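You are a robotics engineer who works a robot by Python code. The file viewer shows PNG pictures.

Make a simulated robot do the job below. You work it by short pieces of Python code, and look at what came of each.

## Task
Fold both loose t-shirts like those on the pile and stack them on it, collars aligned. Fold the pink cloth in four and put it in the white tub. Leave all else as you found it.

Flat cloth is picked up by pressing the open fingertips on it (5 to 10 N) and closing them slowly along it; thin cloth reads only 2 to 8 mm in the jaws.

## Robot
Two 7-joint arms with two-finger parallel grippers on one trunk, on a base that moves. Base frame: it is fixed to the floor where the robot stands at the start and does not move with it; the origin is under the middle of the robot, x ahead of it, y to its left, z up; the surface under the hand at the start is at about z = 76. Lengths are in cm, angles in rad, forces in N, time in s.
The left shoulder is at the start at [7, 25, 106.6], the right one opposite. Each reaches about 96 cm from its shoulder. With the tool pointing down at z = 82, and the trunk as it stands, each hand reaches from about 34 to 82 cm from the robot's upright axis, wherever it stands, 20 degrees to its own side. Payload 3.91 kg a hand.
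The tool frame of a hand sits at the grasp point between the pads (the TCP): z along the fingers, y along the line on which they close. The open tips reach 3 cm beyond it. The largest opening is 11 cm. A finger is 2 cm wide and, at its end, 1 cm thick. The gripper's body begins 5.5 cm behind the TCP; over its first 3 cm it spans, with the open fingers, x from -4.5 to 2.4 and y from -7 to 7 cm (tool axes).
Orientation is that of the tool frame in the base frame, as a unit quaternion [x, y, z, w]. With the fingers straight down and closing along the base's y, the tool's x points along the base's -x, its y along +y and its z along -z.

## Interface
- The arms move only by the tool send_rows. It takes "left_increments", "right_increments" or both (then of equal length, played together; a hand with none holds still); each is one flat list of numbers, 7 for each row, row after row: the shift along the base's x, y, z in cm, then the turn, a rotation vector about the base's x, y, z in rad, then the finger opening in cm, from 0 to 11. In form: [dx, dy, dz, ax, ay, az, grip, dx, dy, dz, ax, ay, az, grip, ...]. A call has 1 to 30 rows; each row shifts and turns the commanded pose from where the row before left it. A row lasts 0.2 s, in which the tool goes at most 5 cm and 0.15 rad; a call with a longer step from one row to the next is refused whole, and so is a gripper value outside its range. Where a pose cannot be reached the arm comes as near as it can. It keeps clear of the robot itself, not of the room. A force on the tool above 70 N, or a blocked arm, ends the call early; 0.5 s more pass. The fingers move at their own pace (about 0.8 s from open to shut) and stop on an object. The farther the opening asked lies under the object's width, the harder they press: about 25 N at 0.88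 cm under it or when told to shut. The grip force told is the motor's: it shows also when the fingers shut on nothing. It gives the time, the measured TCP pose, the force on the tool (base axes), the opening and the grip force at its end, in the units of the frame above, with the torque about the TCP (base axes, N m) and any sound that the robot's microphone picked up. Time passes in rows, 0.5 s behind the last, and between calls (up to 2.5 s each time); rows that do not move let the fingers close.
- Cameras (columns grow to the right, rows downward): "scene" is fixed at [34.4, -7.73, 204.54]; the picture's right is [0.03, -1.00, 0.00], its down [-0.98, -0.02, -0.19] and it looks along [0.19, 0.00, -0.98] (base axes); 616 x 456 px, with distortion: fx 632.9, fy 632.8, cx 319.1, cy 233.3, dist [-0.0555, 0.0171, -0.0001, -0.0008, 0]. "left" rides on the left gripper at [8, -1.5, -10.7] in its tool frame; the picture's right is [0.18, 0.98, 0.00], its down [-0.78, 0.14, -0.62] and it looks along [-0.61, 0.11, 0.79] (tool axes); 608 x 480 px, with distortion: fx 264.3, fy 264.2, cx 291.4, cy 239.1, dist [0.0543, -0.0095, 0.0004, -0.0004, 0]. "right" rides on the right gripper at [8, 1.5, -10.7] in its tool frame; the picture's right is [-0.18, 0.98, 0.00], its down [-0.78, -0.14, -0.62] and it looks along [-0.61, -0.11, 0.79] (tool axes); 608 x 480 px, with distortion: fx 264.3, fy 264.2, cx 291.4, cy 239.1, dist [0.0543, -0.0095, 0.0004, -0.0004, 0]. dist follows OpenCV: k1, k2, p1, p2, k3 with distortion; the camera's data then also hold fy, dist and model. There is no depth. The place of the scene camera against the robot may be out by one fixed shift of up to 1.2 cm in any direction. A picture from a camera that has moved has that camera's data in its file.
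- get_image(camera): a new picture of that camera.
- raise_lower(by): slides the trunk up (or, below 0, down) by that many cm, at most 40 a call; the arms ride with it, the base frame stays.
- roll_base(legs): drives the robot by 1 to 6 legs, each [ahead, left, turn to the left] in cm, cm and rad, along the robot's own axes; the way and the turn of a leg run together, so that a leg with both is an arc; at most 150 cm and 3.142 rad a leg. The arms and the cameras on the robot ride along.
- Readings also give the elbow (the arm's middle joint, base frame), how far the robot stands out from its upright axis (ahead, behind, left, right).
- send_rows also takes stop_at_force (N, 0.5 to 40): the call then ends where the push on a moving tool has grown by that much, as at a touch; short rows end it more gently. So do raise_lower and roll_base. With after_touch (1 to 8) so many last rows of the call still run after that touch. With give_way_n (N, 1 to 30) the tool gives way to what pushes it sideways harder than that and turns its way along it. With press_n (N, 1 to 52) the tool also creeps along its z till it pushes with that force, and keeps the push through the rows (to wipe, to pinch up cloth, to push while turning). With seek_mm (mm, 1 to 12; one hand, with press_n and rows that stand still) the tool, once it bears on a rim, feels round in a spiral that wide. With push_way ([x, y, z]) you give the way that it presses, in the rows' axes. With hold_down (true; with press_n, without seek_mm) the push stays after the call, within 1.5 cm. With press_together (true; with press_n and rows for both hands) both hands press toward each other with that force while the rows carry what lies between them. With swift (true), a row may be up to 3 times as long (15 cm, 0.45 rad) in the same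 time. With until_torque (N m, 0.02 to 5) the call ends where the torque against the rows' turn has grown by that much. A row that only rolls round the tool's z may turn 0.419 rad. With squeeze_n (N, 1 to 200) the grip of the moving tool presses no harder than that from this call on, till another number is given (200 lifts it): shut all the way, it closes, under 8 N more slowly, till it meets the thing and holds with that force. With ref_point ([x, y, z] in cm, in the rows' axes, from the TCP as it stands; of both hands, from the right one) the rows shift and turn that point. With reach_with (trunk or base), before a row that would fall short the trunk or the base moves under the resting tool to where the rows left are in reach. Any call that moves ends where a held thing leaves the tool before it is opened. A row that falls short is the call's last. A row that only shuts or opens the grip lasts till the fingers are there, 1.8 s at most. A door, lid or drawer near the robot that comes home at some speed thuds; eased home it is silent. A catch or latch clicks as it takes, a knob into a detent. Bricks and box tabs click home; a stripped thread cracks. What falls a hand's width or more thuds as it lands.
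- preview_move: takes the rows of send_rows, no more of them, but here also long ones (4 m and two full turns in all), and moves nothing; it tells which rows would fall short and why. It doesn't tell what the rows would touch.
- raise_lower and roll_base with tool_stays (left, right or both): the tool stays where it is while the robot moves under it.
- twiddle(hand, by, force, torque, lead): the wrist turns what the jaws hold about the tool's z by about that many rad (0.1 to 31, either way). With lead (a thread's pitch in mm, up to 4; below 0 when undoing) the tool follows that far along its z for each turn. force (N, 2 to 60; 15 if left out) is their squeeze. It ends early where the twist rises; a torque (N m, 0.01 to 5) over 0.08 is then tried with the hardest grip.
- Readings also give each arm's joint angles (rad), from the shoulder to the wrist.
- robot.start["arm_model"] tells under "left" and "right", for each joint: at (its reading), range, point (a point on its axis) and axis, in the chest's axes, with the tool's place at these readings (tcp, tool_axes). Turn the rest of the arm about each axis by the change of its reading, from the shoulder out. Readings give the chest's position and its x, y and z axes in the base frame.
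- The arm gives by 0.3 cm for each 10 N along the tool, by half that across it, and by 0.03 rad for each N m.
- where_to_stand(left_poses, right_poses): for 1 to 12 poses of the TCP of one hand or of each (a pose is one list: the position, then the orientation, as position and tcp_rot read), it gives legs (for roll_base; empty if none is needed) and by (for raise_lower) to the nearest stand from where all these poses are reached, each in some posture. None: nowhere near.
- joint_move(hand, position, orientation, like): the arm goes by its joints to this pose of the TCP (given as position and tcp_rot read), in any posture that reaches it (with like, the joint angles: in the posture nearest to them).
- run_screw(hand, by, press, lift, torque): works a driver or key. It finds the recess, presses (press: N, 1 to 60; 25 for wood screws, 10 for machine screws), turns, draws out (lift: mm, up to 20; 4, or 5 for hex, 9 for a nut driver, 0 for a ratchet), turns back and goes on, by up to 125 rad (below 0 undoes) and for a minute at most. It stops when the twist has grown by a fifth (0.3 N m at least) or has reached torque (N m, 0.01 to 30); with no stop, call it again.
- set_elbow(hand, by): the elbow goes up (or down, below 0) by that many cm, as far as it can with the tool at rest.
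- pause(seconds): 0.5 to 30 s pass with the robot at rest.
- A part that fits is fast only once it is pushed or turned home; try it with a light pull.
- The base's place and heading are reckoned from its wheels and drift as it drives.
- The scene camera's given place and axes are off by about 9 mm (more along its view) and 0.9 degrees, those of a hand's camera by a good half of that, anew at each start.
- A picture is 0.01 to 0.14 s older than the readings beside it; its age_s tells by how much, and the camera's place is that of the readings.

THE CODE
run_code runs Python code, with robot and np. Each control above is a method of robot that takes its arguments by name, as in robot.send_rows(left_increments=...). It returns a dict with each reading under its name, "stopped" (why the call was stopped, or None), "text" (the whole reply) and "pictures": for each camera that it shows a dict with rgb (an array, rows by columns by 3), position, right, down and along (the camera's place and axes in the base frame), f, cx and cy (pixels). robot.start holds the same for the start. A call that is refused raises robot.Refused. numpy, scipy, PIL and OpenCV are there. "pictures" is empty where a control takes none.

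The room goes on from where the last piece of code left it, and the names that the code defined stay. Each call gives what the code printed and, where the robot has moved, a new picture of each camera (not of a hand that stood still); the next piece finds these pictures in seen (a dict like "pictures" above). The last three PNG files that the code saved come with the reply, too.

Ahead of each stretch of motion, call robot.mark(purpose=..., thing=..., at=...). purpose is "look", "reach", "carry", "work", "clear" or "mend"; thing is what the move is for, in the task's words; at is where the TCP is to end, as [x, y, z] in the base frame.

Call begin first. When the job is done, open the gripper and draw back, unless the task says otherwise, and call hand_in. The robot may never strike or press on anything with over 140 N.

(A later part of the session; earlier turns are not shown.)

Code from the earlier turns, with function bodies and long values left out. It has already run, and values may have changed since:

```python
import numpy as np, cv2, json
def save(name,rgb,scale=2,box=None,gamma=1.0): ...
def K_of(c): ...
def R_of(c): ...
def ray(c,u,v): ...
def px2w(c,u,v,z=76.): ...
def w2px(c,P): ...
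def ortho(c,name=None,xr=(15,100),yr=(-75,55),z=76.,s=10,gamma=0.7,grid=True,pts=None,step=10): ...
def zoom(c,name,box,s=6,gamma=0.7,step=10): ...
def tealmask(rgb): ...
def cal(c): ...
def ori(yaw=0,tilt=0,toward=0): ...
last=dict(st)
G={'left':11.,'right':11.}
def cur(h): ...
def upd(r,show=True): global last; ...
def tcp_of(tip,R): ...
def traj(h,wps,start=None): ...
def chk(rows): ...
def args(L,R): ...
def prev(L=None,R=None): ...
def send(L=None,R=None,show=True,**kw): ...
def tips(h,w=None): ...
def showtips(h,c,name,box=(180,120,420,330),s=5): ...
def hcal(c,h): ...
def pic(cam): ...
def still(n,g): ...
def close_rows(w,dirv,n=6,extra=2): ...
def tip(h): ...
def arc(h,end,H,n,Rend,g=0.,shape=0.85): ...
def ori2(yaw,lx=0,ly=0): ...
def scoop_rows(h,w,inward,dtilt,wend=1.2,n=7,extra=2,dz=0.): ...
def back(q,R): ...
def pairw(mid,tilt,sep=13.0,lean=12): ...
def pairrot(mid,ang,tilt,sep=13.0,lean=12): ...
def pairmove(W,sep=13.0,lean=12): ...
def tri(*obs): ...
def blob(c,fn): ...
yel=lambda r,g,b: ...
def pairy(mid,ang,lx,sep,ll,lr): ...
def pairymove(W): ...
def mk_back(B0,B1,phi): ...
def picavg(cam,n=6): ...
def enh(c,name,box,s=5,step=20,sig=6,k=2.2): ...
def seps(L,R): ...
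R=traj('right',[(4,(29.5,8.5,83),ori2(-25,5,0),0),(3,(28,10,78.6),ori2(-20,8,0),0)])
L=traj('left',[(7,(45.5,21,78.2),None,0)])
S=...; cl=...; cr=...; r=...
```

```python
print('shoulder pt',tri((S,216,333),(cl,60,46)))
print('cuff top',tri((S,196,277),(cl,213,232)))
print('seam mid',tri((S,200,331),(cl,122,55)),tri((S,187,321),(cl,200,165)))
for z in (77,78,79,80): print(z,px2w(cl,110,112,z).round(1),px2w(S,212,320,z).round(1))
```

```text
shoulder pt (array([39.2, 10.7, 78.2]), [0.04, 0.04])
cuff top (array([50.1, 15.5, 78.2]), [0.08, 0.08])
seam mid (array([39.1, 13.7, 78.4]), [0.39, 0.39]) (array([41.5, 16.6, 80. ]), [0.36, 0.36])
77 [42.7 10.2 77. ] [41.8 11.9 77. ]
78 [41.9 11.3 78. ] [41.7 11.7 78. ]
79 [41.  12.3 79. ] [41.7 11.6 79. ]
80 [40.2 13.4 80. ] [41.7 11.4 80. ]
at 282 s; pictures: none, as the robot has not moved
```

```python
R=traj('right',[(3,(28,10,78.6),None,0),(5,(30,7.5,85.5),ori2(-10,14,8),0),(4,None,None,0)])
L=traj('left',[(3,(45.5,21,78.2),None,2.5),(4,(45,22,84),ori2(5,-2,-12),3.6),(5,(42,13,86),ori2(12,-22,-10),3.6)])
r=prev(L,R)
if 'every row is in reach' in r['text']:
    robot.mark(purpose="reach",thing="purple t-shirt, left shoulder",at=[43,12,81.5])
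    r=send(L,R)
    cr,S,cl=picavg('right',3),picavg('scene',4),picavg('left',3)
    enh(cr,'b.png',(120,100,560,310),3.4,k=1.6);enh(cl,'a.png',(120,20,460,300),3.6,k=1.6)
```

```text
[(np.float64(2.9), np.float64(0.095), 12), (np.float64(2.24), np.float64(0.051), 12)]
right hand would fall short: row 8 (row 8: the arm would meet the robot's body; short by 0.8 cm and 0.052 rad; the last pose is in reach with the trunk moved by 5.0 cm; with reach_with the robot looks for a place from which the rows are in reach)
at 282 s; pictures: scene
```

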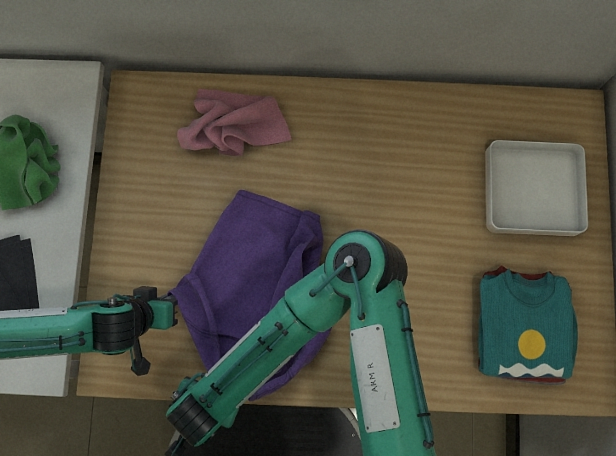

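```python
R=traj('right',[(3,(28,10,78.6),None,0),(5,(31,6.5,85.5),ori2(-5,5,15),0),(4,None,None,0)])
L=traj('left',[(3,(45.5,21,78.2),None,2.5),(4,(45,22,84),ori2(5,-2,-12),3.6),(5,(42.5,12.5,86),ori2(12,-22,-10),3.6)])
r=prev(L,R)
if 'every row is in reach' in r['text']:
    robot.mark(purpose="reach",thing="purple t-shirt, left shoulder",at=[43,12,81.5])
    r=send(L,R)
    cr,S,cl=picavg('right',3),picavg('scene',4),picavg('left',3)
    enh(cr,'b.png',(120,100,560,310),3.4,k=1.6);enh(cl,'a.png',(120,20,460,300),3.6,k=1.6)
```

```text
[(np.float64(3.02), np.float64(0.095), 12), (np.float64(2.52), np.float64(0.073), 12)]
every row is in reach
t 285.1 stopped: None
  left tcp [43.59 13.03 88.78] tip [42.48 12.52 86.04] F [0.4, 0.4, -0.6] w 3.65 gf 0.0 elb [40.8, 50.79, 115.62]
  right tcp [30.71  5.68 88.4 ] tip [30.98  6.45 85.51] F [0.0, 1.0, -0.7] w 0.14 gf 25.3 elb [48.09, -27.99, 119.89]
at 285 s; pictures: scene, right, left, b.png, a.png
```

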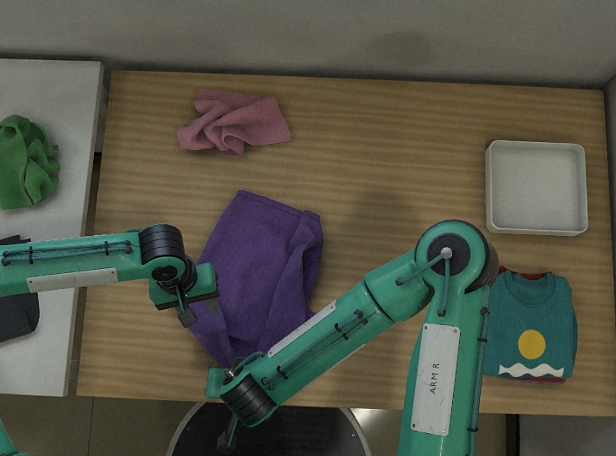

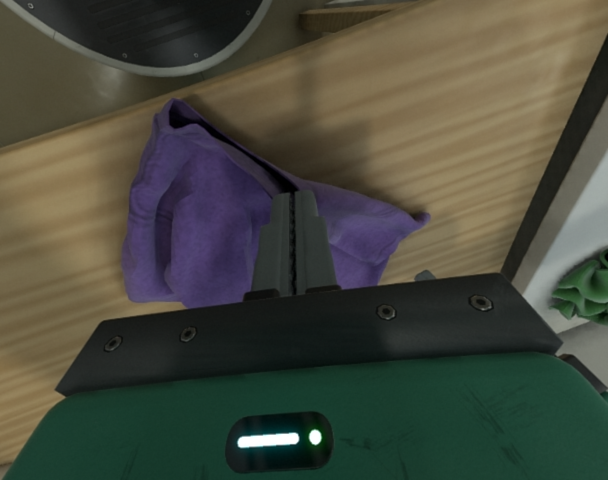

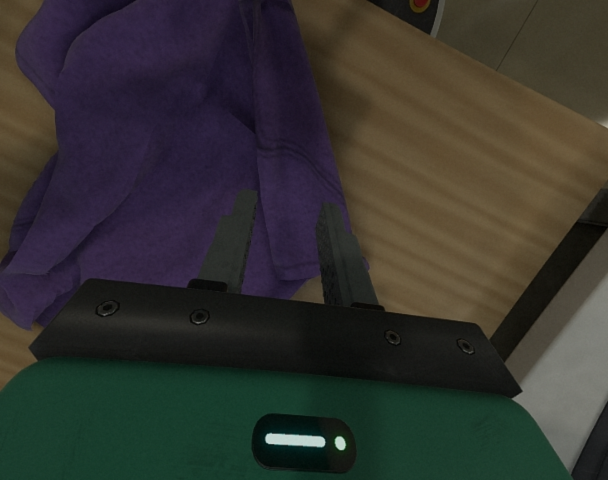

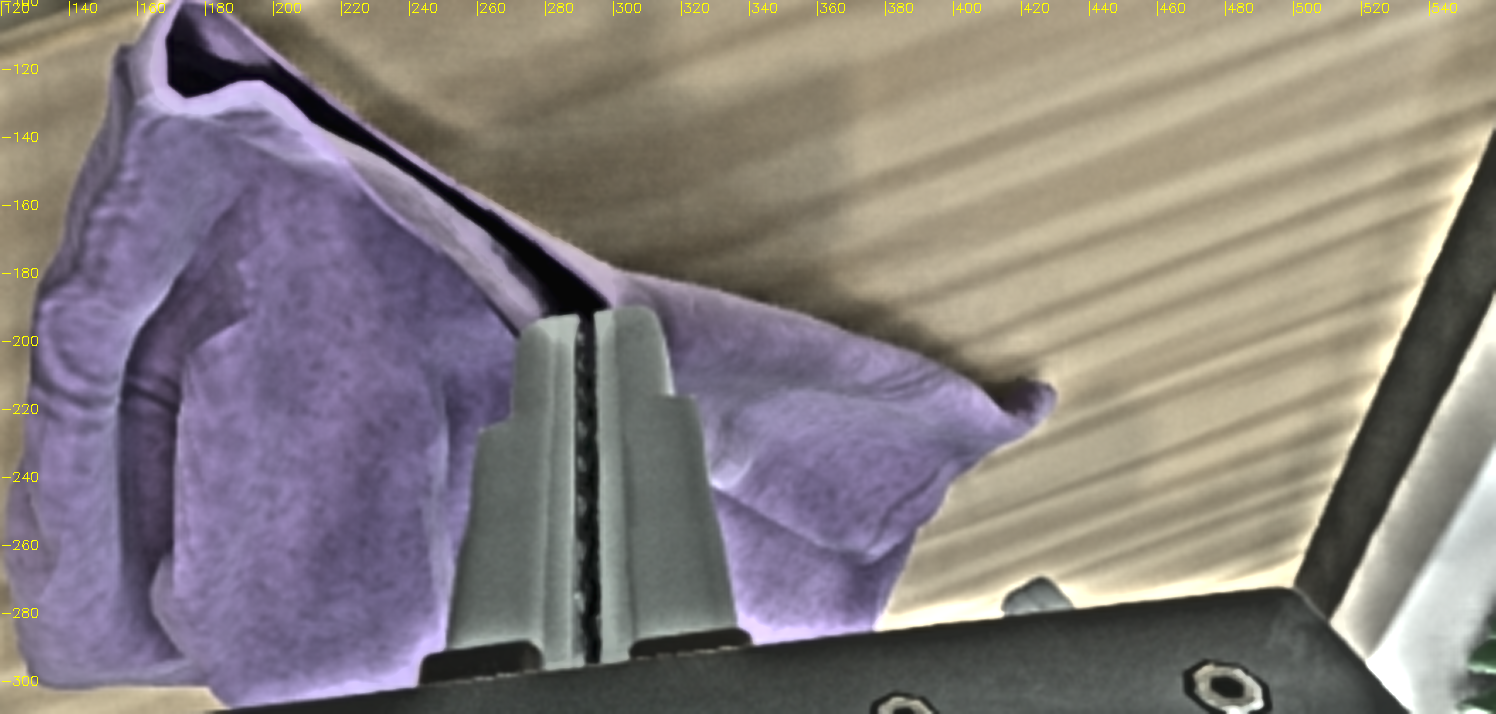

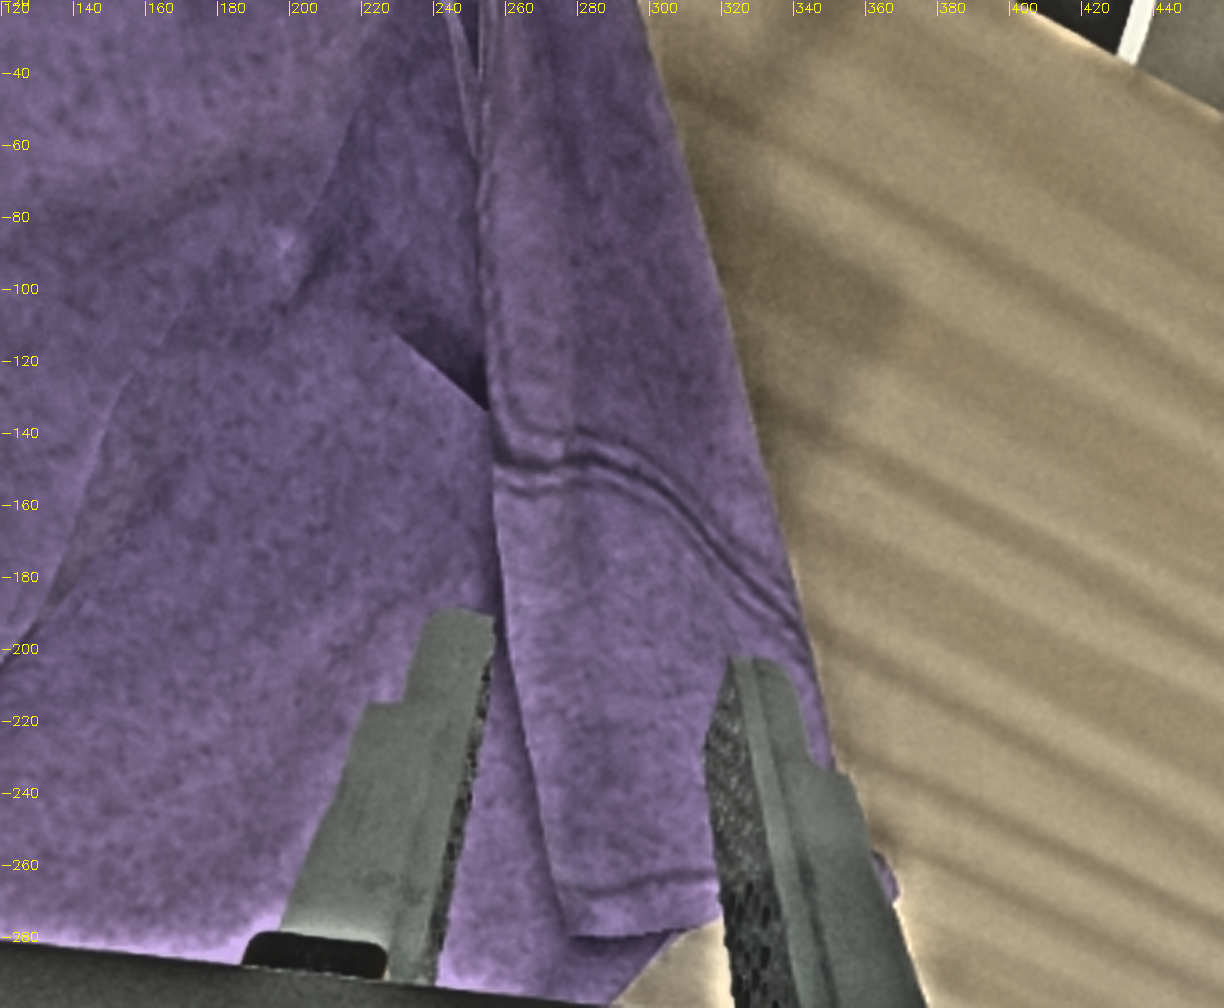

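```python
enh(S,'c.png',(180,285,300,400),8,k=2.2,sig=4,step=10)
for z in (77.5,78.5,79.5,80.5,81.5): 
    p=px2w(cl,257,149,z);print(z,p.round(1),w2px(S,p).round(1),w2px(cr,p).round(0),'| cuff',px2w(cl,278,279,z).round(1),w2px(cr,px2w(cl,278,279,z)).round(0))
```

```text
77.5 [39.7  8.3 77.5] [[229.  331.1]] [[309. 227.]] | cuff [50.1 14.8 77.5] [[371. 267.]]
78.5 [39.7  8.4 78.5] [[227.5 330.7]] [[314. 232.]] | cuff [49.7 14.7 78.5] [[374. 271.]]
79.5 [39.8  8.6 79.5] [[226.1 330.4]] [[319. 237.]] | cuff [49.3 14.6 79.5] [[377. 275.]]
80.5 [39.8  8.7 80.5] [[224.6 330. ]] [[324. 243.]] | cuff [48.9 14.4 80.5] [[380. 279.]]
81.5 [39.8  8.9 81.5] [[223.1 329.7]] [[329. 249.]] | cuff [48.5 14.3 81.5] [[384. 283.]]
at 285 s; pictures: c.png
```

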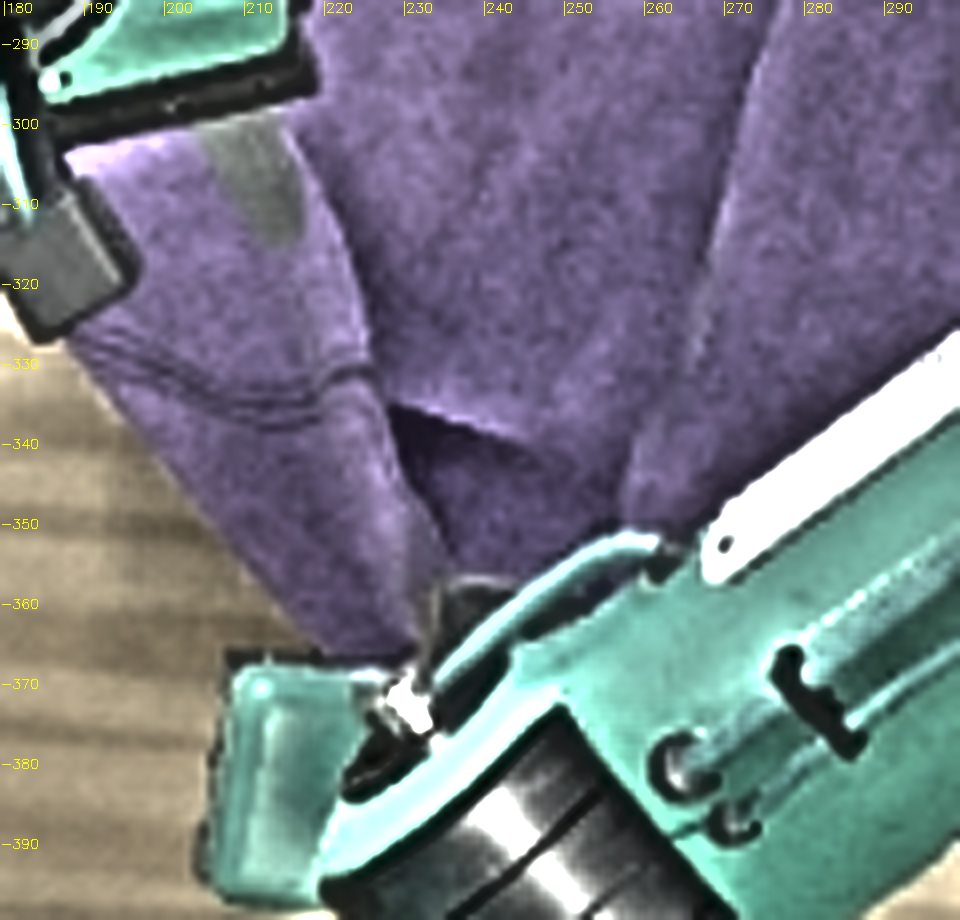

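```python
cl=picavg('left',4); cr=picavg('right',4); S=picavg('scene',4)
print(tip('left'),tip('right'))
enh(cl,'/tmp/l.png',(0,0,608,480),2,50)
enh(cr,'/tmp/r.png',(0,0,608,480),2,50)
ortho(S,'/tmp/s.png',(22,96),(-35,40),77,12,5)
```

```text
[42.47709992 12.5154097  86.04199886] [30.97891603  6.44818587 85.51251413]
at 285 s; pictures: l.png, r.png, s.png
```

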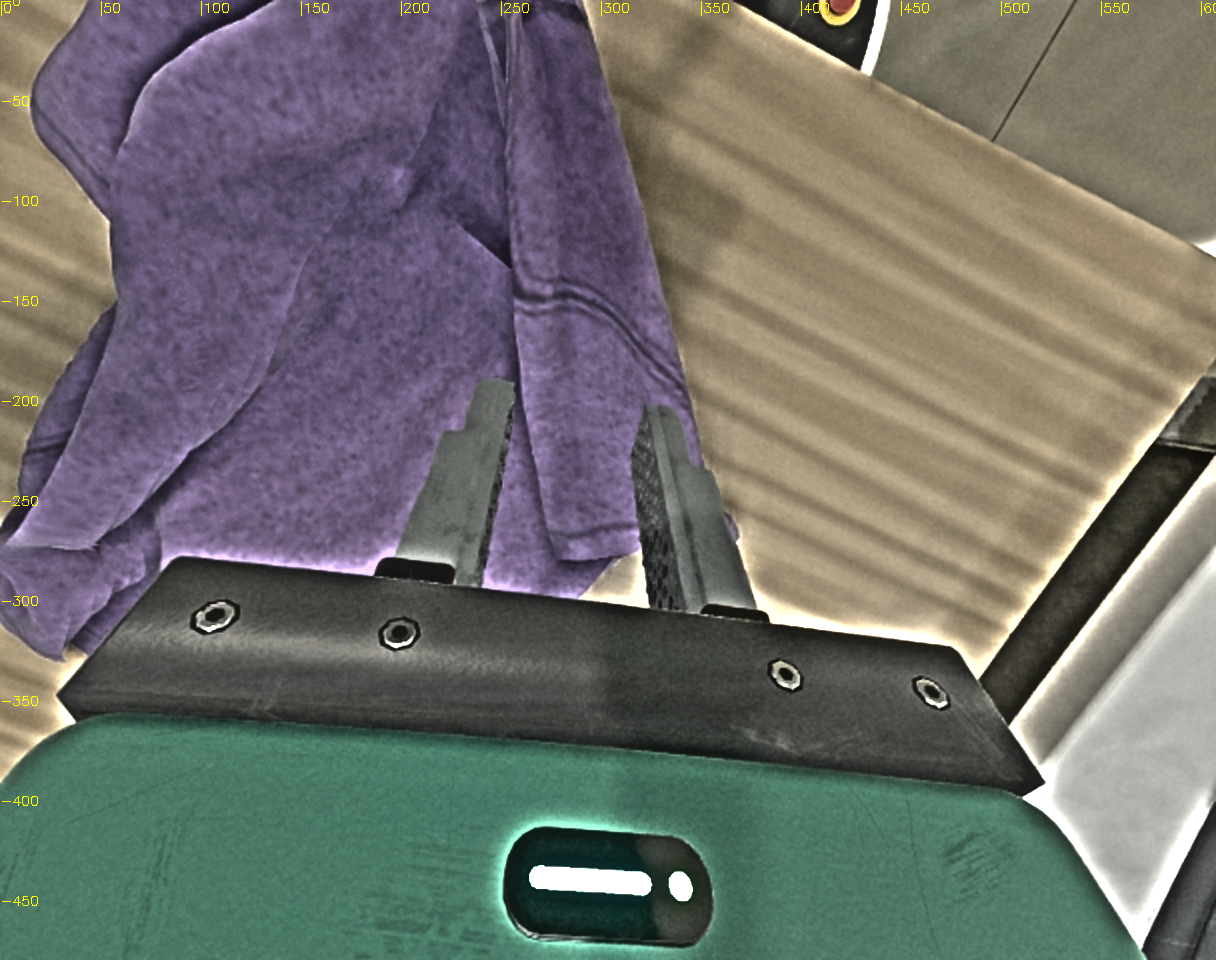

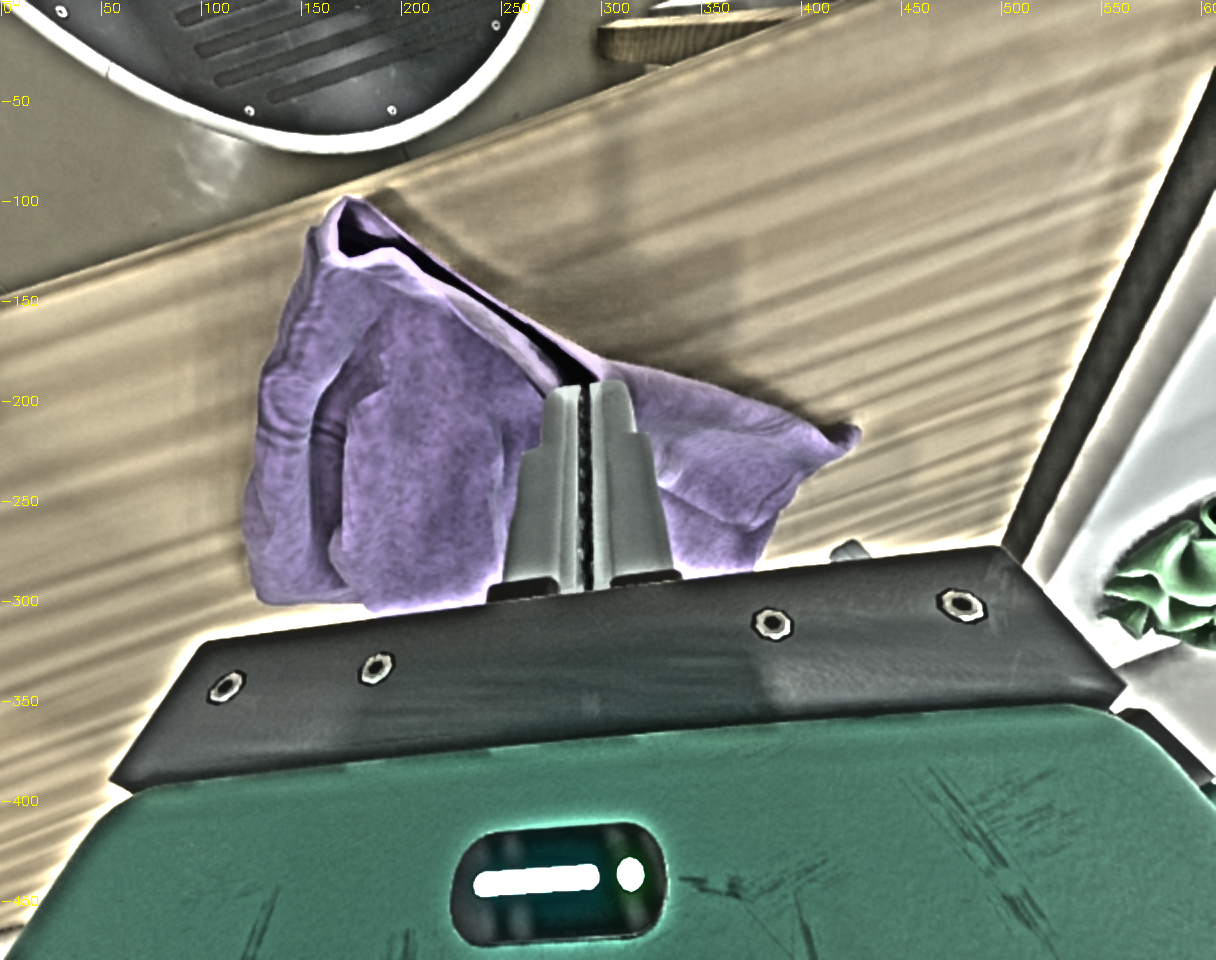

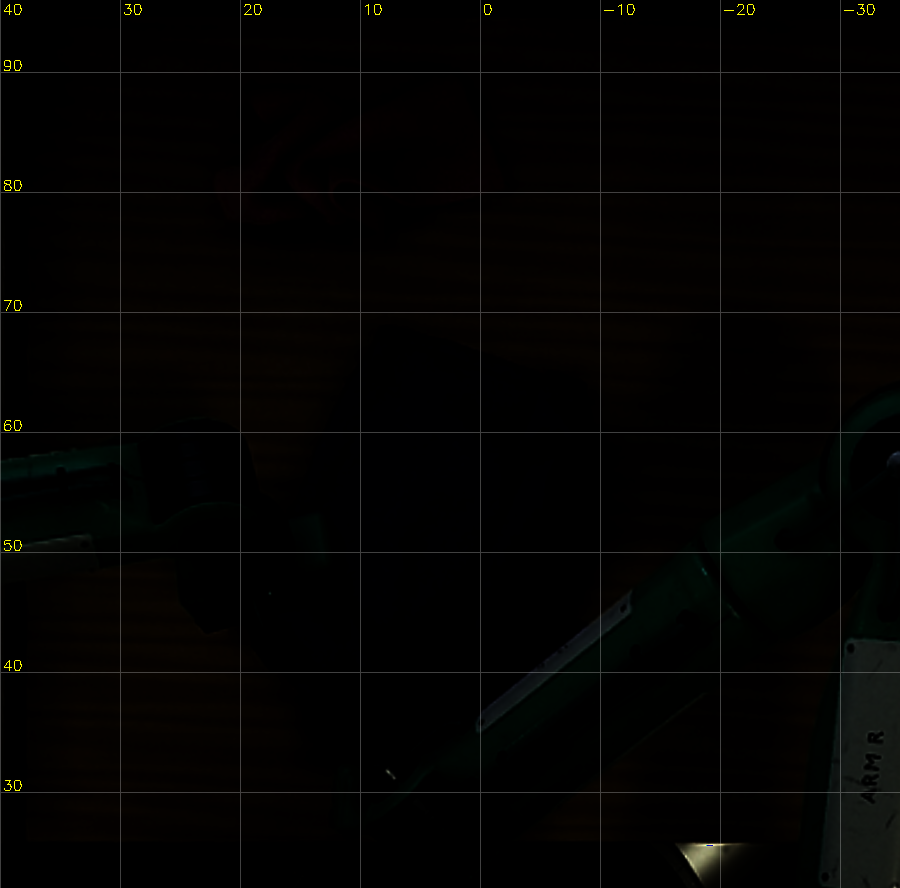

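```python
ortho(S,'/tmp/s.png',(22,96),(-35,40),77,12,5,0.6)
```

```text
at 285 s; pictures: s.png
```

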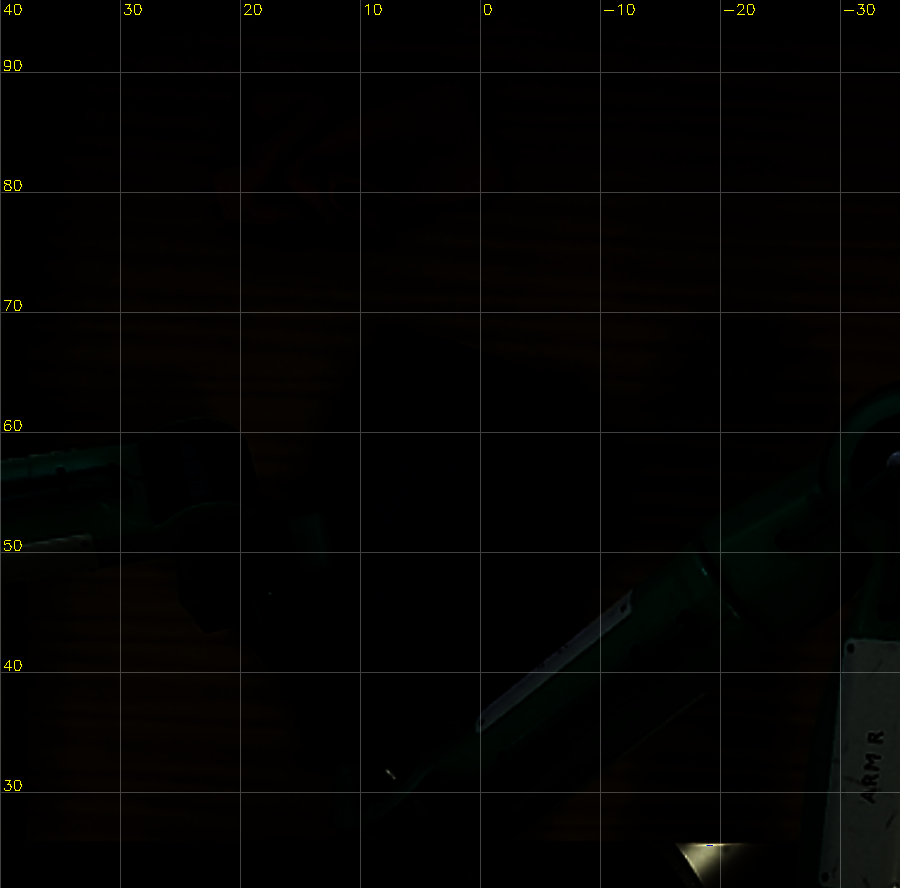

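```python
ortho(S,'/tmp/s.png',(22,96),(-35,40),z=77,s=12,gamma=0.6,step=5)
print(tip('left'),tip('right'),G)
print(last['text'] if isinstance(last,dict) and 'text' in last else last.keys())
```

```text
code2:22: RuntimeWarning: invalid value encountered in power
  a=(255*(a/255.)**gamma).astype(np.uint8).copy()
[42.47709992 12.5154097  86.04199886] [30.97891603  6.44818587 85.51251413] {'left': 3.6, 'right': 0.0}
t: 285.1
left_position: [43.59, 13.03, 88.78]
left_tcp_rot: [-0.119, 0.971, -0.064, -0.199]
left_contact_force: [0.4, 0.4, -0.6]
left_torque: [-0.04, 0.08, 0.01]
left_width: 3.65
left_gripper_force: 0.0
left_joint angles: [1.497, 0.672, -1.822, 2.002, 1.819, -1.258, 1.484]
left_elbow: [40.8, 50.79, 115.62]
right_position: [30.71, 5.68, 88.4]
right_tcp_rot: [0.04, 0.99, 0.131, 0.04]
right_contact_force: [0.0, 1.0, -0.7]
right_torque: [-0.09, -0.01, -0.04]
right_width: 0.14
right_gripper_force: 25.3
right_joint angles: [1.627, 0.18, -2.023, 2.365, 1.021, -1.086, 2.409]
right_elbow: [48.09, -27.99, 119.89]
left joints allow a turn about the tool's z of: [4.538, -1.571]
right joints allow a turn about the tool's z of: [1.396, -2.793]
trunk travel left (down, up): [-62.1, 31.9]
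robot x, y, heading: [1.33, 2.46, -0.003]
stands out: [55.0, 29.0, 56.0, 39.0]
chest position: [1.87, 2.46, 118.47]
chest axes: [[1.0, -0.0002, -0.0037], [0.0002, 1.0, -0.0006], [0.0037, 0.0006, 1.0]]
at 285 s; pictures: s.png
```

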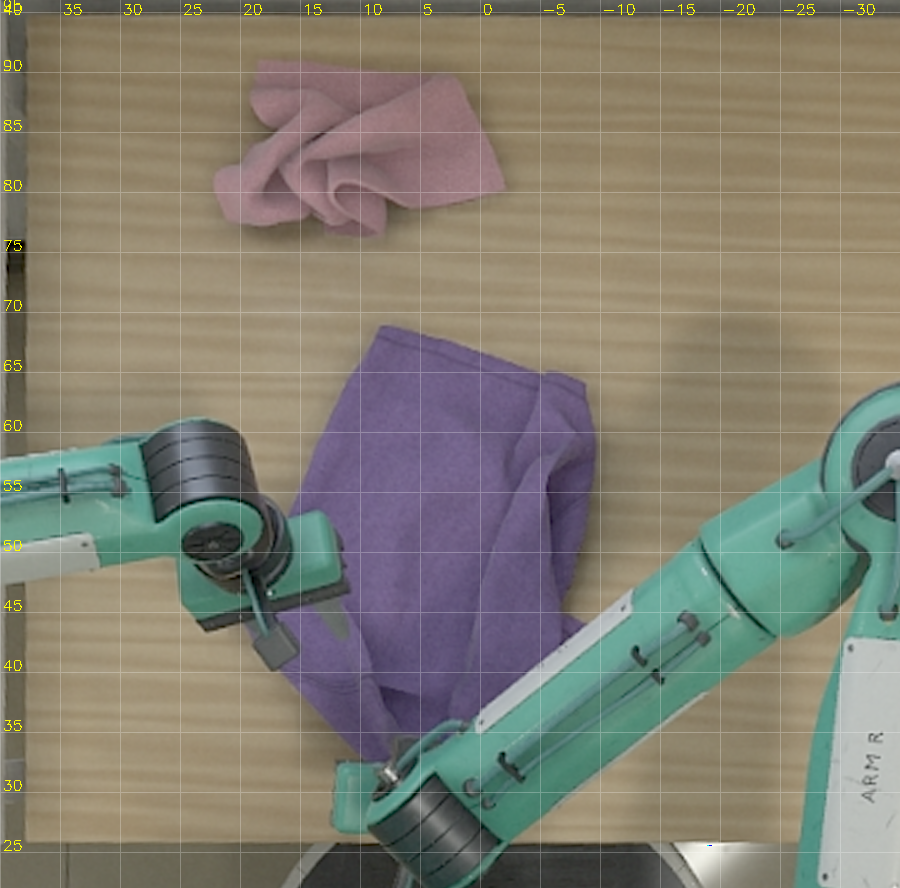

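```python
Rl=ori2(20,-22,-8)
L=traj('left',[(4,(41.0,10.8,81.0),Rl,3.8),(4,(40.5,10.5,77.9),Rl,3.8)])
r=prev(L,None)
if 'every row is in reach' in r['text']:
    robot.mark(purpose='reach',thing='purple t-shirt, left shoulder',at=[41.6,10.9,80.7])
    send(L,None)
    cl=picavg('left',3); enh(cl,'/tmp/l.png',(130,60,450,320),3,20)
```

```text
[(np.float64(1.64), np.float64(0.036), 8)]
every row is in reach
t 287.2 stopped: None
  left tcp [41.64 10.87 80.62] tip [40.53 10.45 77.87] F [-0.4, -0.3, -0.4] w 3.65 gf 0.1 elb [42.29, 47.6, 111.5]
  right tcp [30.7   5.72 88.39] tip [30.97  6.49 85.5 ] F [-0.1, 1.2, -0.7] w 0.14 gf 25.3 elb [48.1, -27.91, 119.9]
at 287 s; pictures: scene, left, l.png
```

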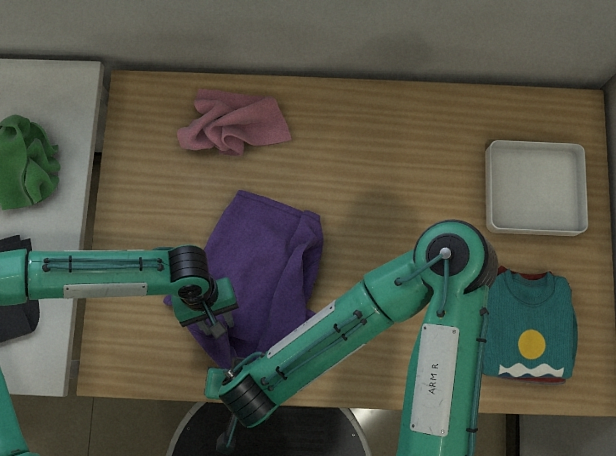

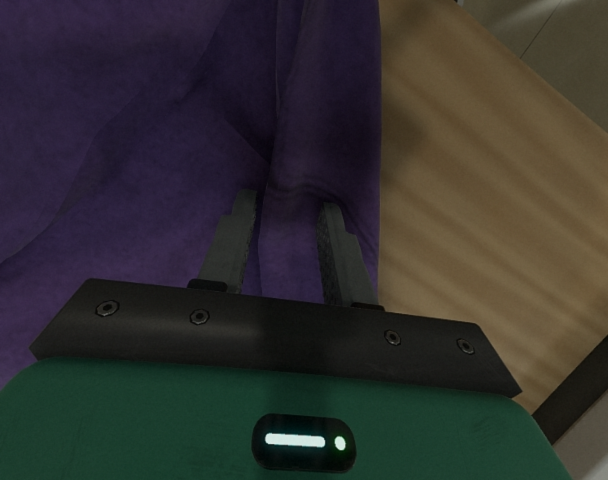

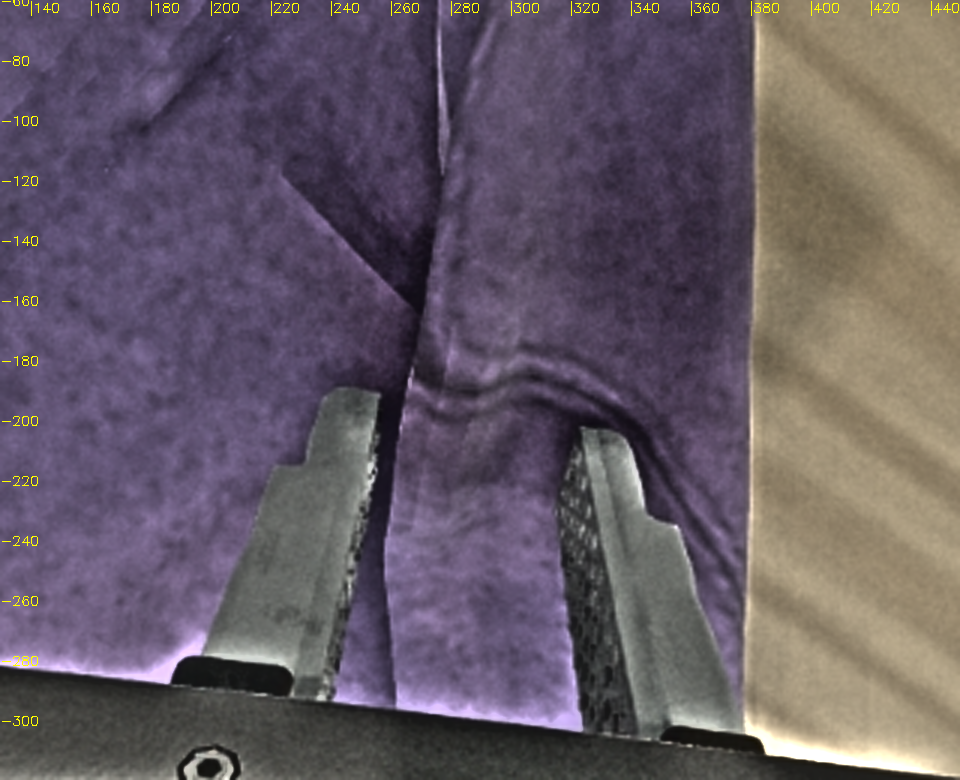

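```python
for z in (77.5,78,78.5,79,79.5): print(z,px2w(cl,267,186,z).round(1),px2w(cl,258,240,z).round(1),px2w(cl,262,292,z).round(1))
p,R=cur('left')
for s in(-1,1):
  for x in(-1,1): 
    q=p+R.apply([x,s*1.83,3]); print(s,x,q.round(1),w2px(cl,q).round())
S=picavg('scene',4); ortho(S,'/tmp/s.png',(28,56),(-2,24),z=78.5,s=32,gamma=0.55,step=2)
```

```text
77.5 [39.8  8.7 77.5] [43.   9.9 77.5] [46.  11.8 77.5]
78 [39.8  8.7 78. ] [42.9  9.8 78. ] [45.8 11.7 78. ]
78.5 [39.8  8.7 78.5] [42.8  9.8 78.5] [45.6 11.6 78.5]
79 [39.8  8.7 79. ] [42.6  9.7 79. ] [45.3 11.5 79. ]
79.5 [39.7  8.7 79.5] [42.5  9.7 79.5] [45.1 11.4 79.5]
-1 -1 [42.1  9.1 77.5] [[254. 220.]]
-1 1 [40.3  8.4 78.3] [[258. 192.]]
1 -1 [40.7 12.5 77.5] [[312. 229.]]
1 1 [39.  11.8 78.3] [[320. 202.]]
at 287 s; pictures: s.png
```

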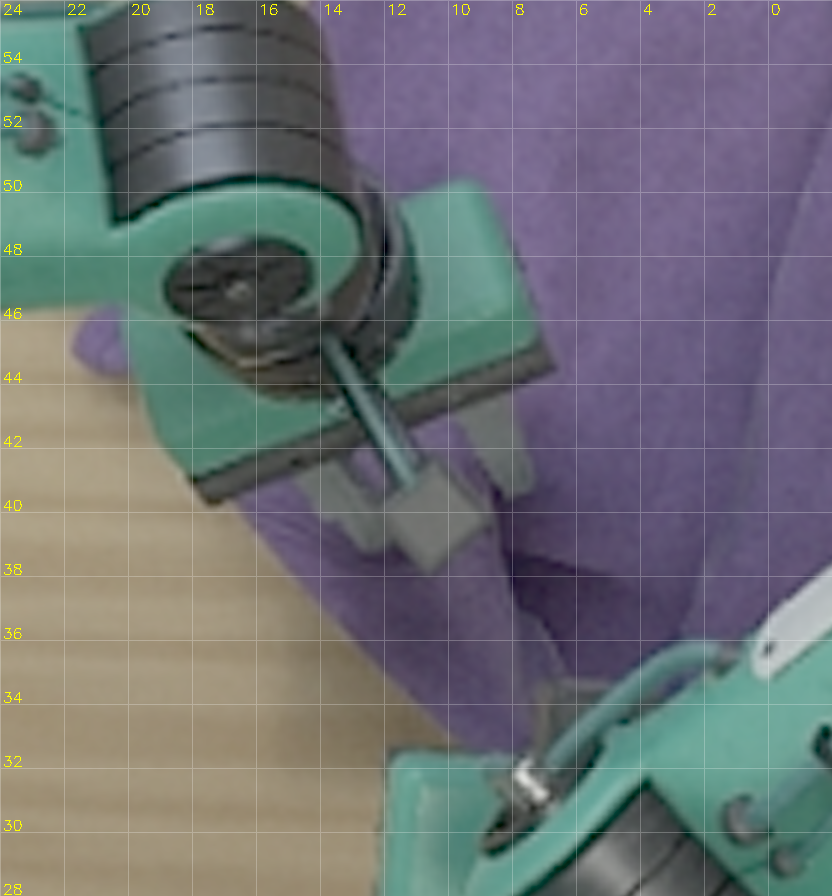

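```python
n=np.array([-np.sin(np.radians(20)),np.cos(np.radians(20)),0])
L=close_rows(3.7,n*0.5,6,2)
robot.mark(purpose='reach',thing='purple t-shirt, left shoulder',at=[41.4,11.6,80.6])
send(L,None)
cl=picavg('left',3); enh(cl,'/tmp/l.png',(130,60,450,320),3,20)
cr=picavg('right',3); enh(cr,'/tmp/r.png',(80,60,400,320),3,20)
```

```text
t 289.1 stopped: None
  left tcp [41.41 11.65 80.65] tip [40.3  11.24 77.89] F [-0.2, -0.4, -0.2] w 0.24 gf 24.9 elb [41.89, 48.29, 111.61]
  right tcp [30.71  5.72 88.4 ] tip [30.98  6.49 85.51] F [0.1, 1.1, -0.7] w 0.14 gf 24.7 elb [48.1, -27.91, 119.9]
at 289 s; pictures: scene, left, l.png, r.png
```

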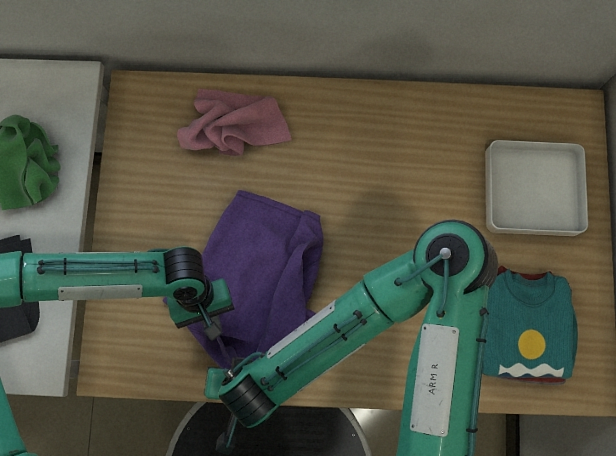

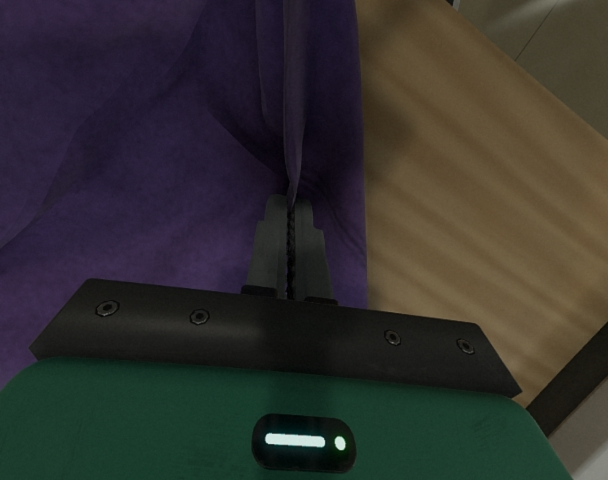

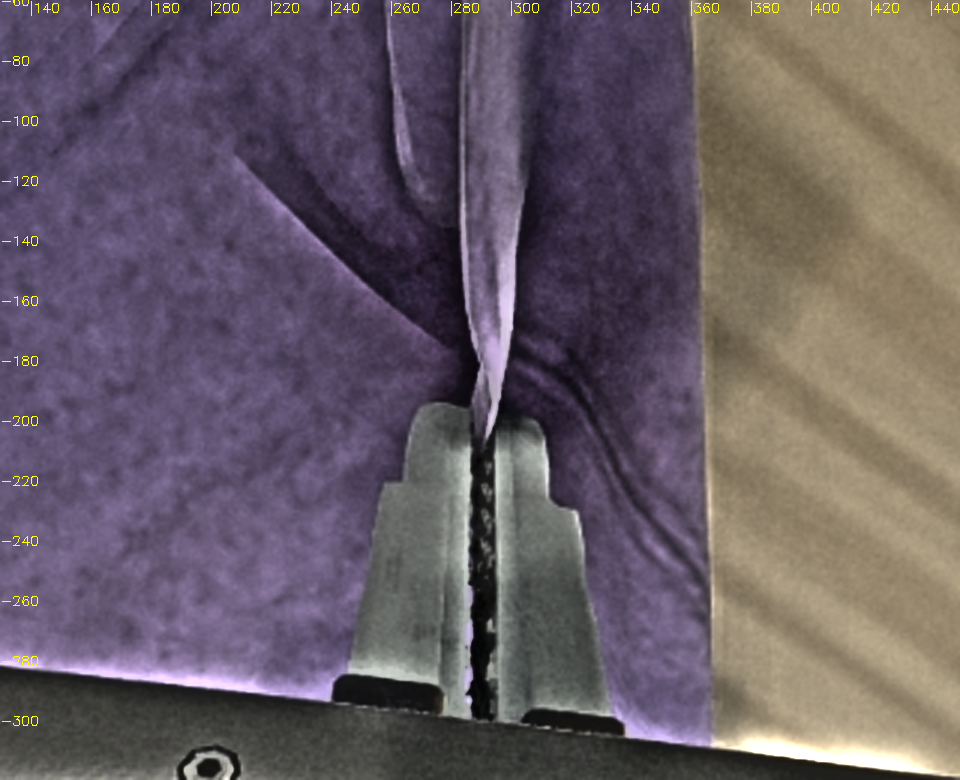

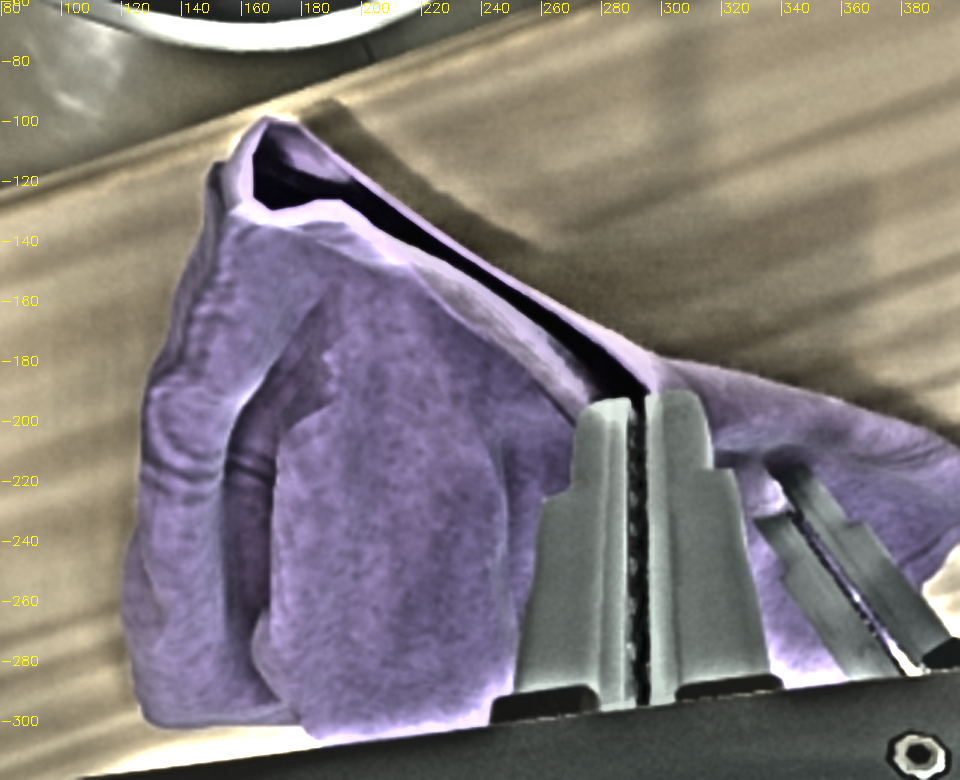

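```python
for z in (77,78,79,80): print(z,[px2w(cr,u,v,z).round(1)[:2].tolist() for u,v in [(127,216),(140,219),(154,216),(141,245),(130,298),(160,130),(170,100)]])
print(cr['position'])
```

```text
77 [[31.9, -6.1], [32.5, -5.4], [32.7, -4.3], [34.9, -6.9], [40.3, -11.5], [26.7, -0.1], [25.2, 1.5]]
78 [[31.4, -5.6], [32.0, -4.9], [32.2, -3.9], [34.3, -6.3], [39.5, -10.7], [26.5, 0.1], [25.1, 1.6]]
79 [[30.9, -5.1], [31.5, -4.4], [31.7, -3.4], [33.7, -5.8], [38.6, -9.9], [26.2, 0.3], [24.9, 1.8]]
80 [[30.5, -4.5], [31.0, -4.0], [31.2, -3.0], [33.1, -5.2], [37.7, -9.2], [26.0, 0.6], [24.8, 2.0]]
[21.763666  4.854356 98.444374]
at 289 s; pictures: none, as the robot has not moved
```

```python
Rr=ori2(-35,0,4)
R=traj('right',[(3,(31.2,6.0,85.0),None,2.4),(3,(31.8,2.5,87.5),ori2(-15,3,11),3.4),(5,(33.0,-5.2,85.0),Rr,4.0)])
r=prev(None,R)
if 'every row is in reach' in r['text']:
    robot.mark(purpose='reach',thing='purple t-shirt, right shoulder',at=[33,-5.4,88])
    send(None,R)
    cr0=cr; cr=picavg('right',4); enh(cr,'/tmp/r.png',(130,40,450,320),3,20)
    S=picavg('scene',4); ortho(S,'/tmp/s.png',(24,56),(-18,20),z=78.5,s=26,gamma=0.55,step=2)
```

```text
[(np.float64(2.02), np.float64(0.076), 11)]
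every row is in reach
t 292.4 stopped: None
  left tcp [41.4  11.6  80.65] tip [40.29 11.19 77.89] F [0.2, -0.1, -0.5] w 0.24 gf 24.8 elb [41.9, 48.3, 111.51]
  right tcp [33.02 -5.33 87.99] tip [33.02 -5.1  85.  ] F [0.2, 0.8, -0.6] w 4.03 gf 0.1 elb [44.81, -39.22, 120.39]
at 292 s; pictures: scene, right, r.png, s.png
```

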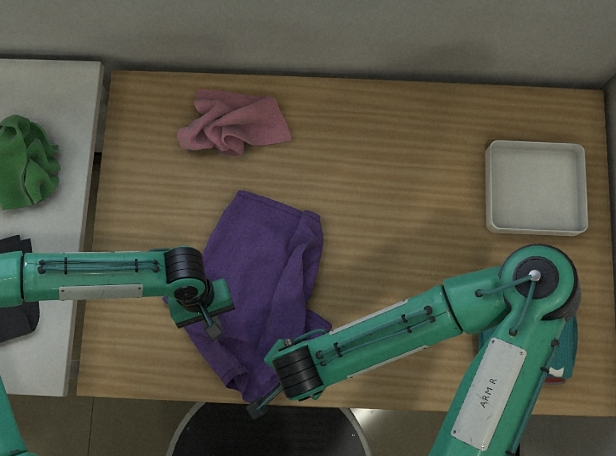

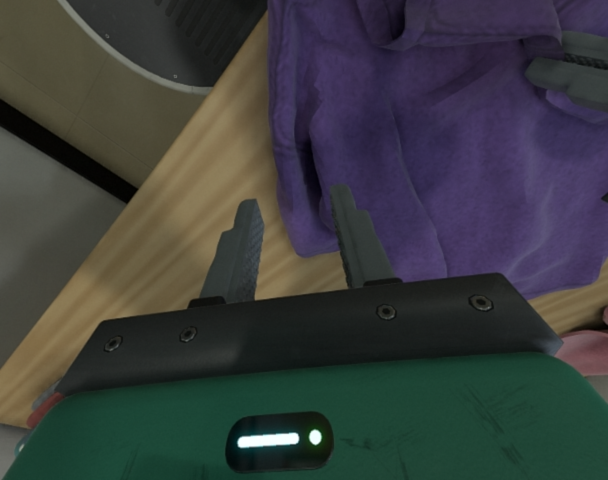

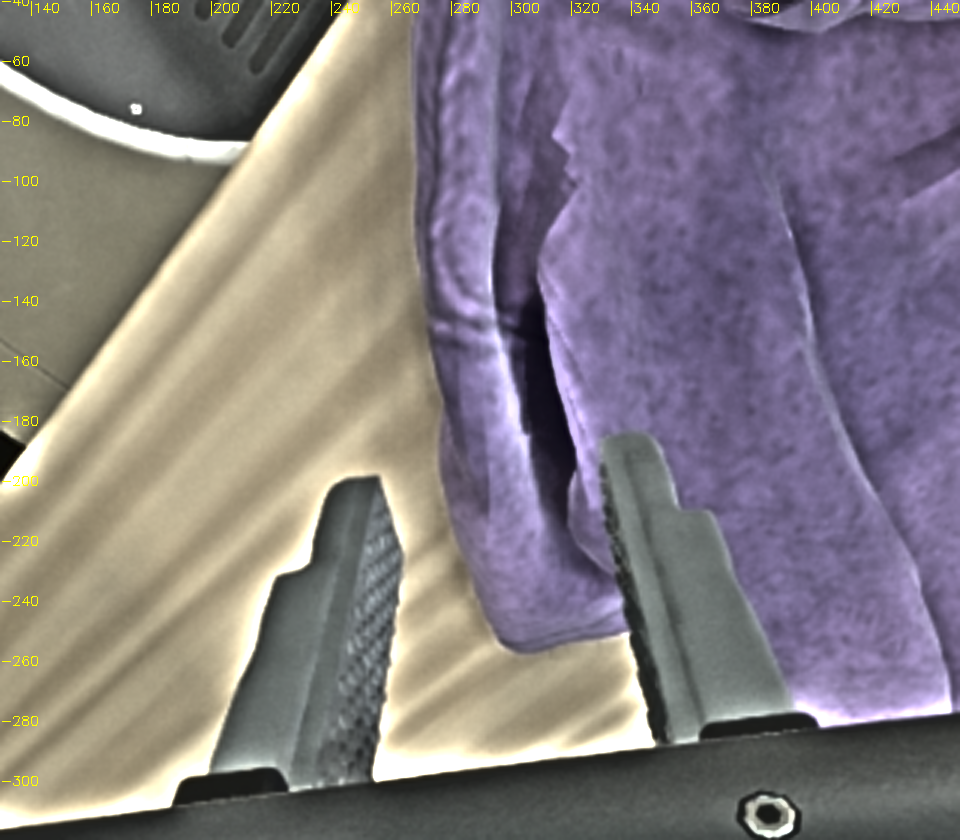

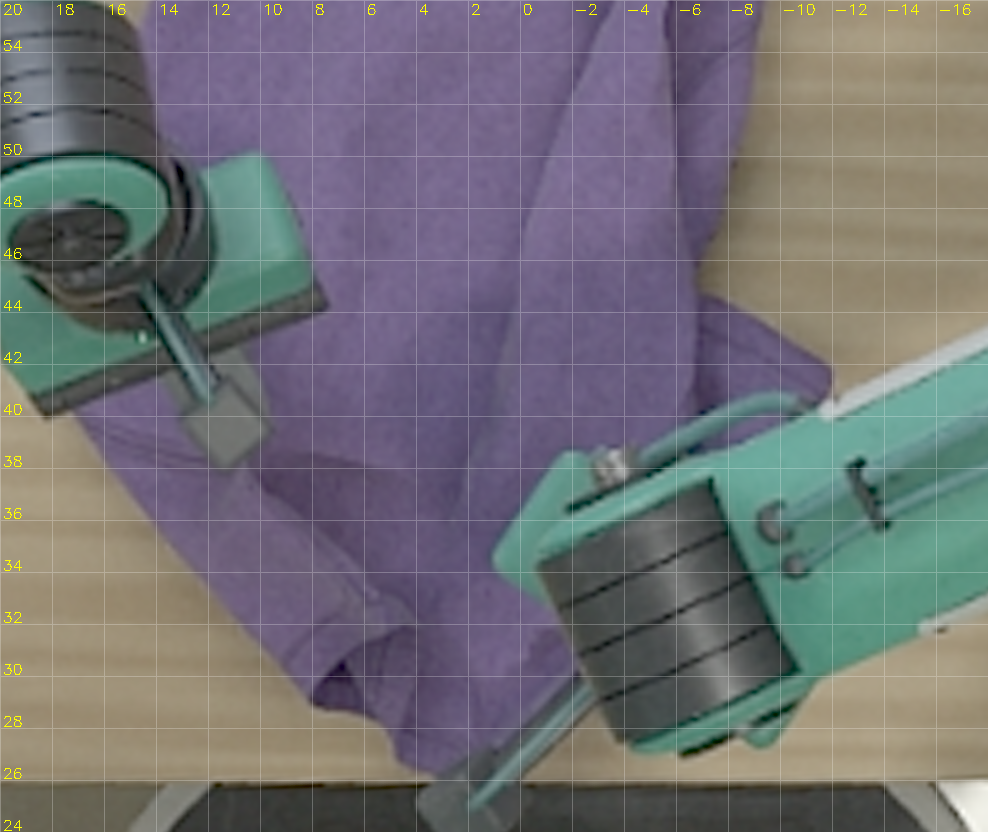

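```python
print(tri((cr0,154,216),(cr,295,151)),tri((cr0,140,221),(cr,284,150)),tri((cr0,128,299),(cr,297,255)),tri((cr0,172,216),(cr,312,154)))
for z in (76.5,78,79): print(z,[px2w(cr,u,v,z).round(1)[:2].tolist() for u,v in [(272,149),(284,150),(295,151),(312,154),(276,175),(303,175),(318,175),(290,210)]])
enh(cr,'/tmp/r.png',(230,0,400,270),5,20)
```

```text
(array([32.6, -4.1, 77.3]), [0.07, 0.07]) (array([31.4, -4.3, 79.5]), [0.04, 0.04]) (array([ 40.8, -12. ,  76.5]), [0.11, 0.11]) (array([34.4, -3.7, 75.1]), [0.14, 0.14])
76.5 [[31.4, -5.4], [32.1, -4.8], [32.9, -4.2], [34.1, -3.4], [33.1, -6.9], [34.9, -5.2], [35.8, -4.3], [36.5, -8.5]]
78 [[31.1, -5.1], [31.8, -4.5], [32.5, -4.0], [33.6, -3.2], [32.7, -6.4], [34.3, -4.9], [35.3, -4.0], [35.9, -8.0]]
79 [[30.9, -4.9], [31.6, -4.3], [32.2, -3.8], [33.3, -3.1], [32.5, -6.2], [34.0, -4.7], [34.9, -3.9], [35.5, -7.6]]
at 292 s; pictures: r.png
```

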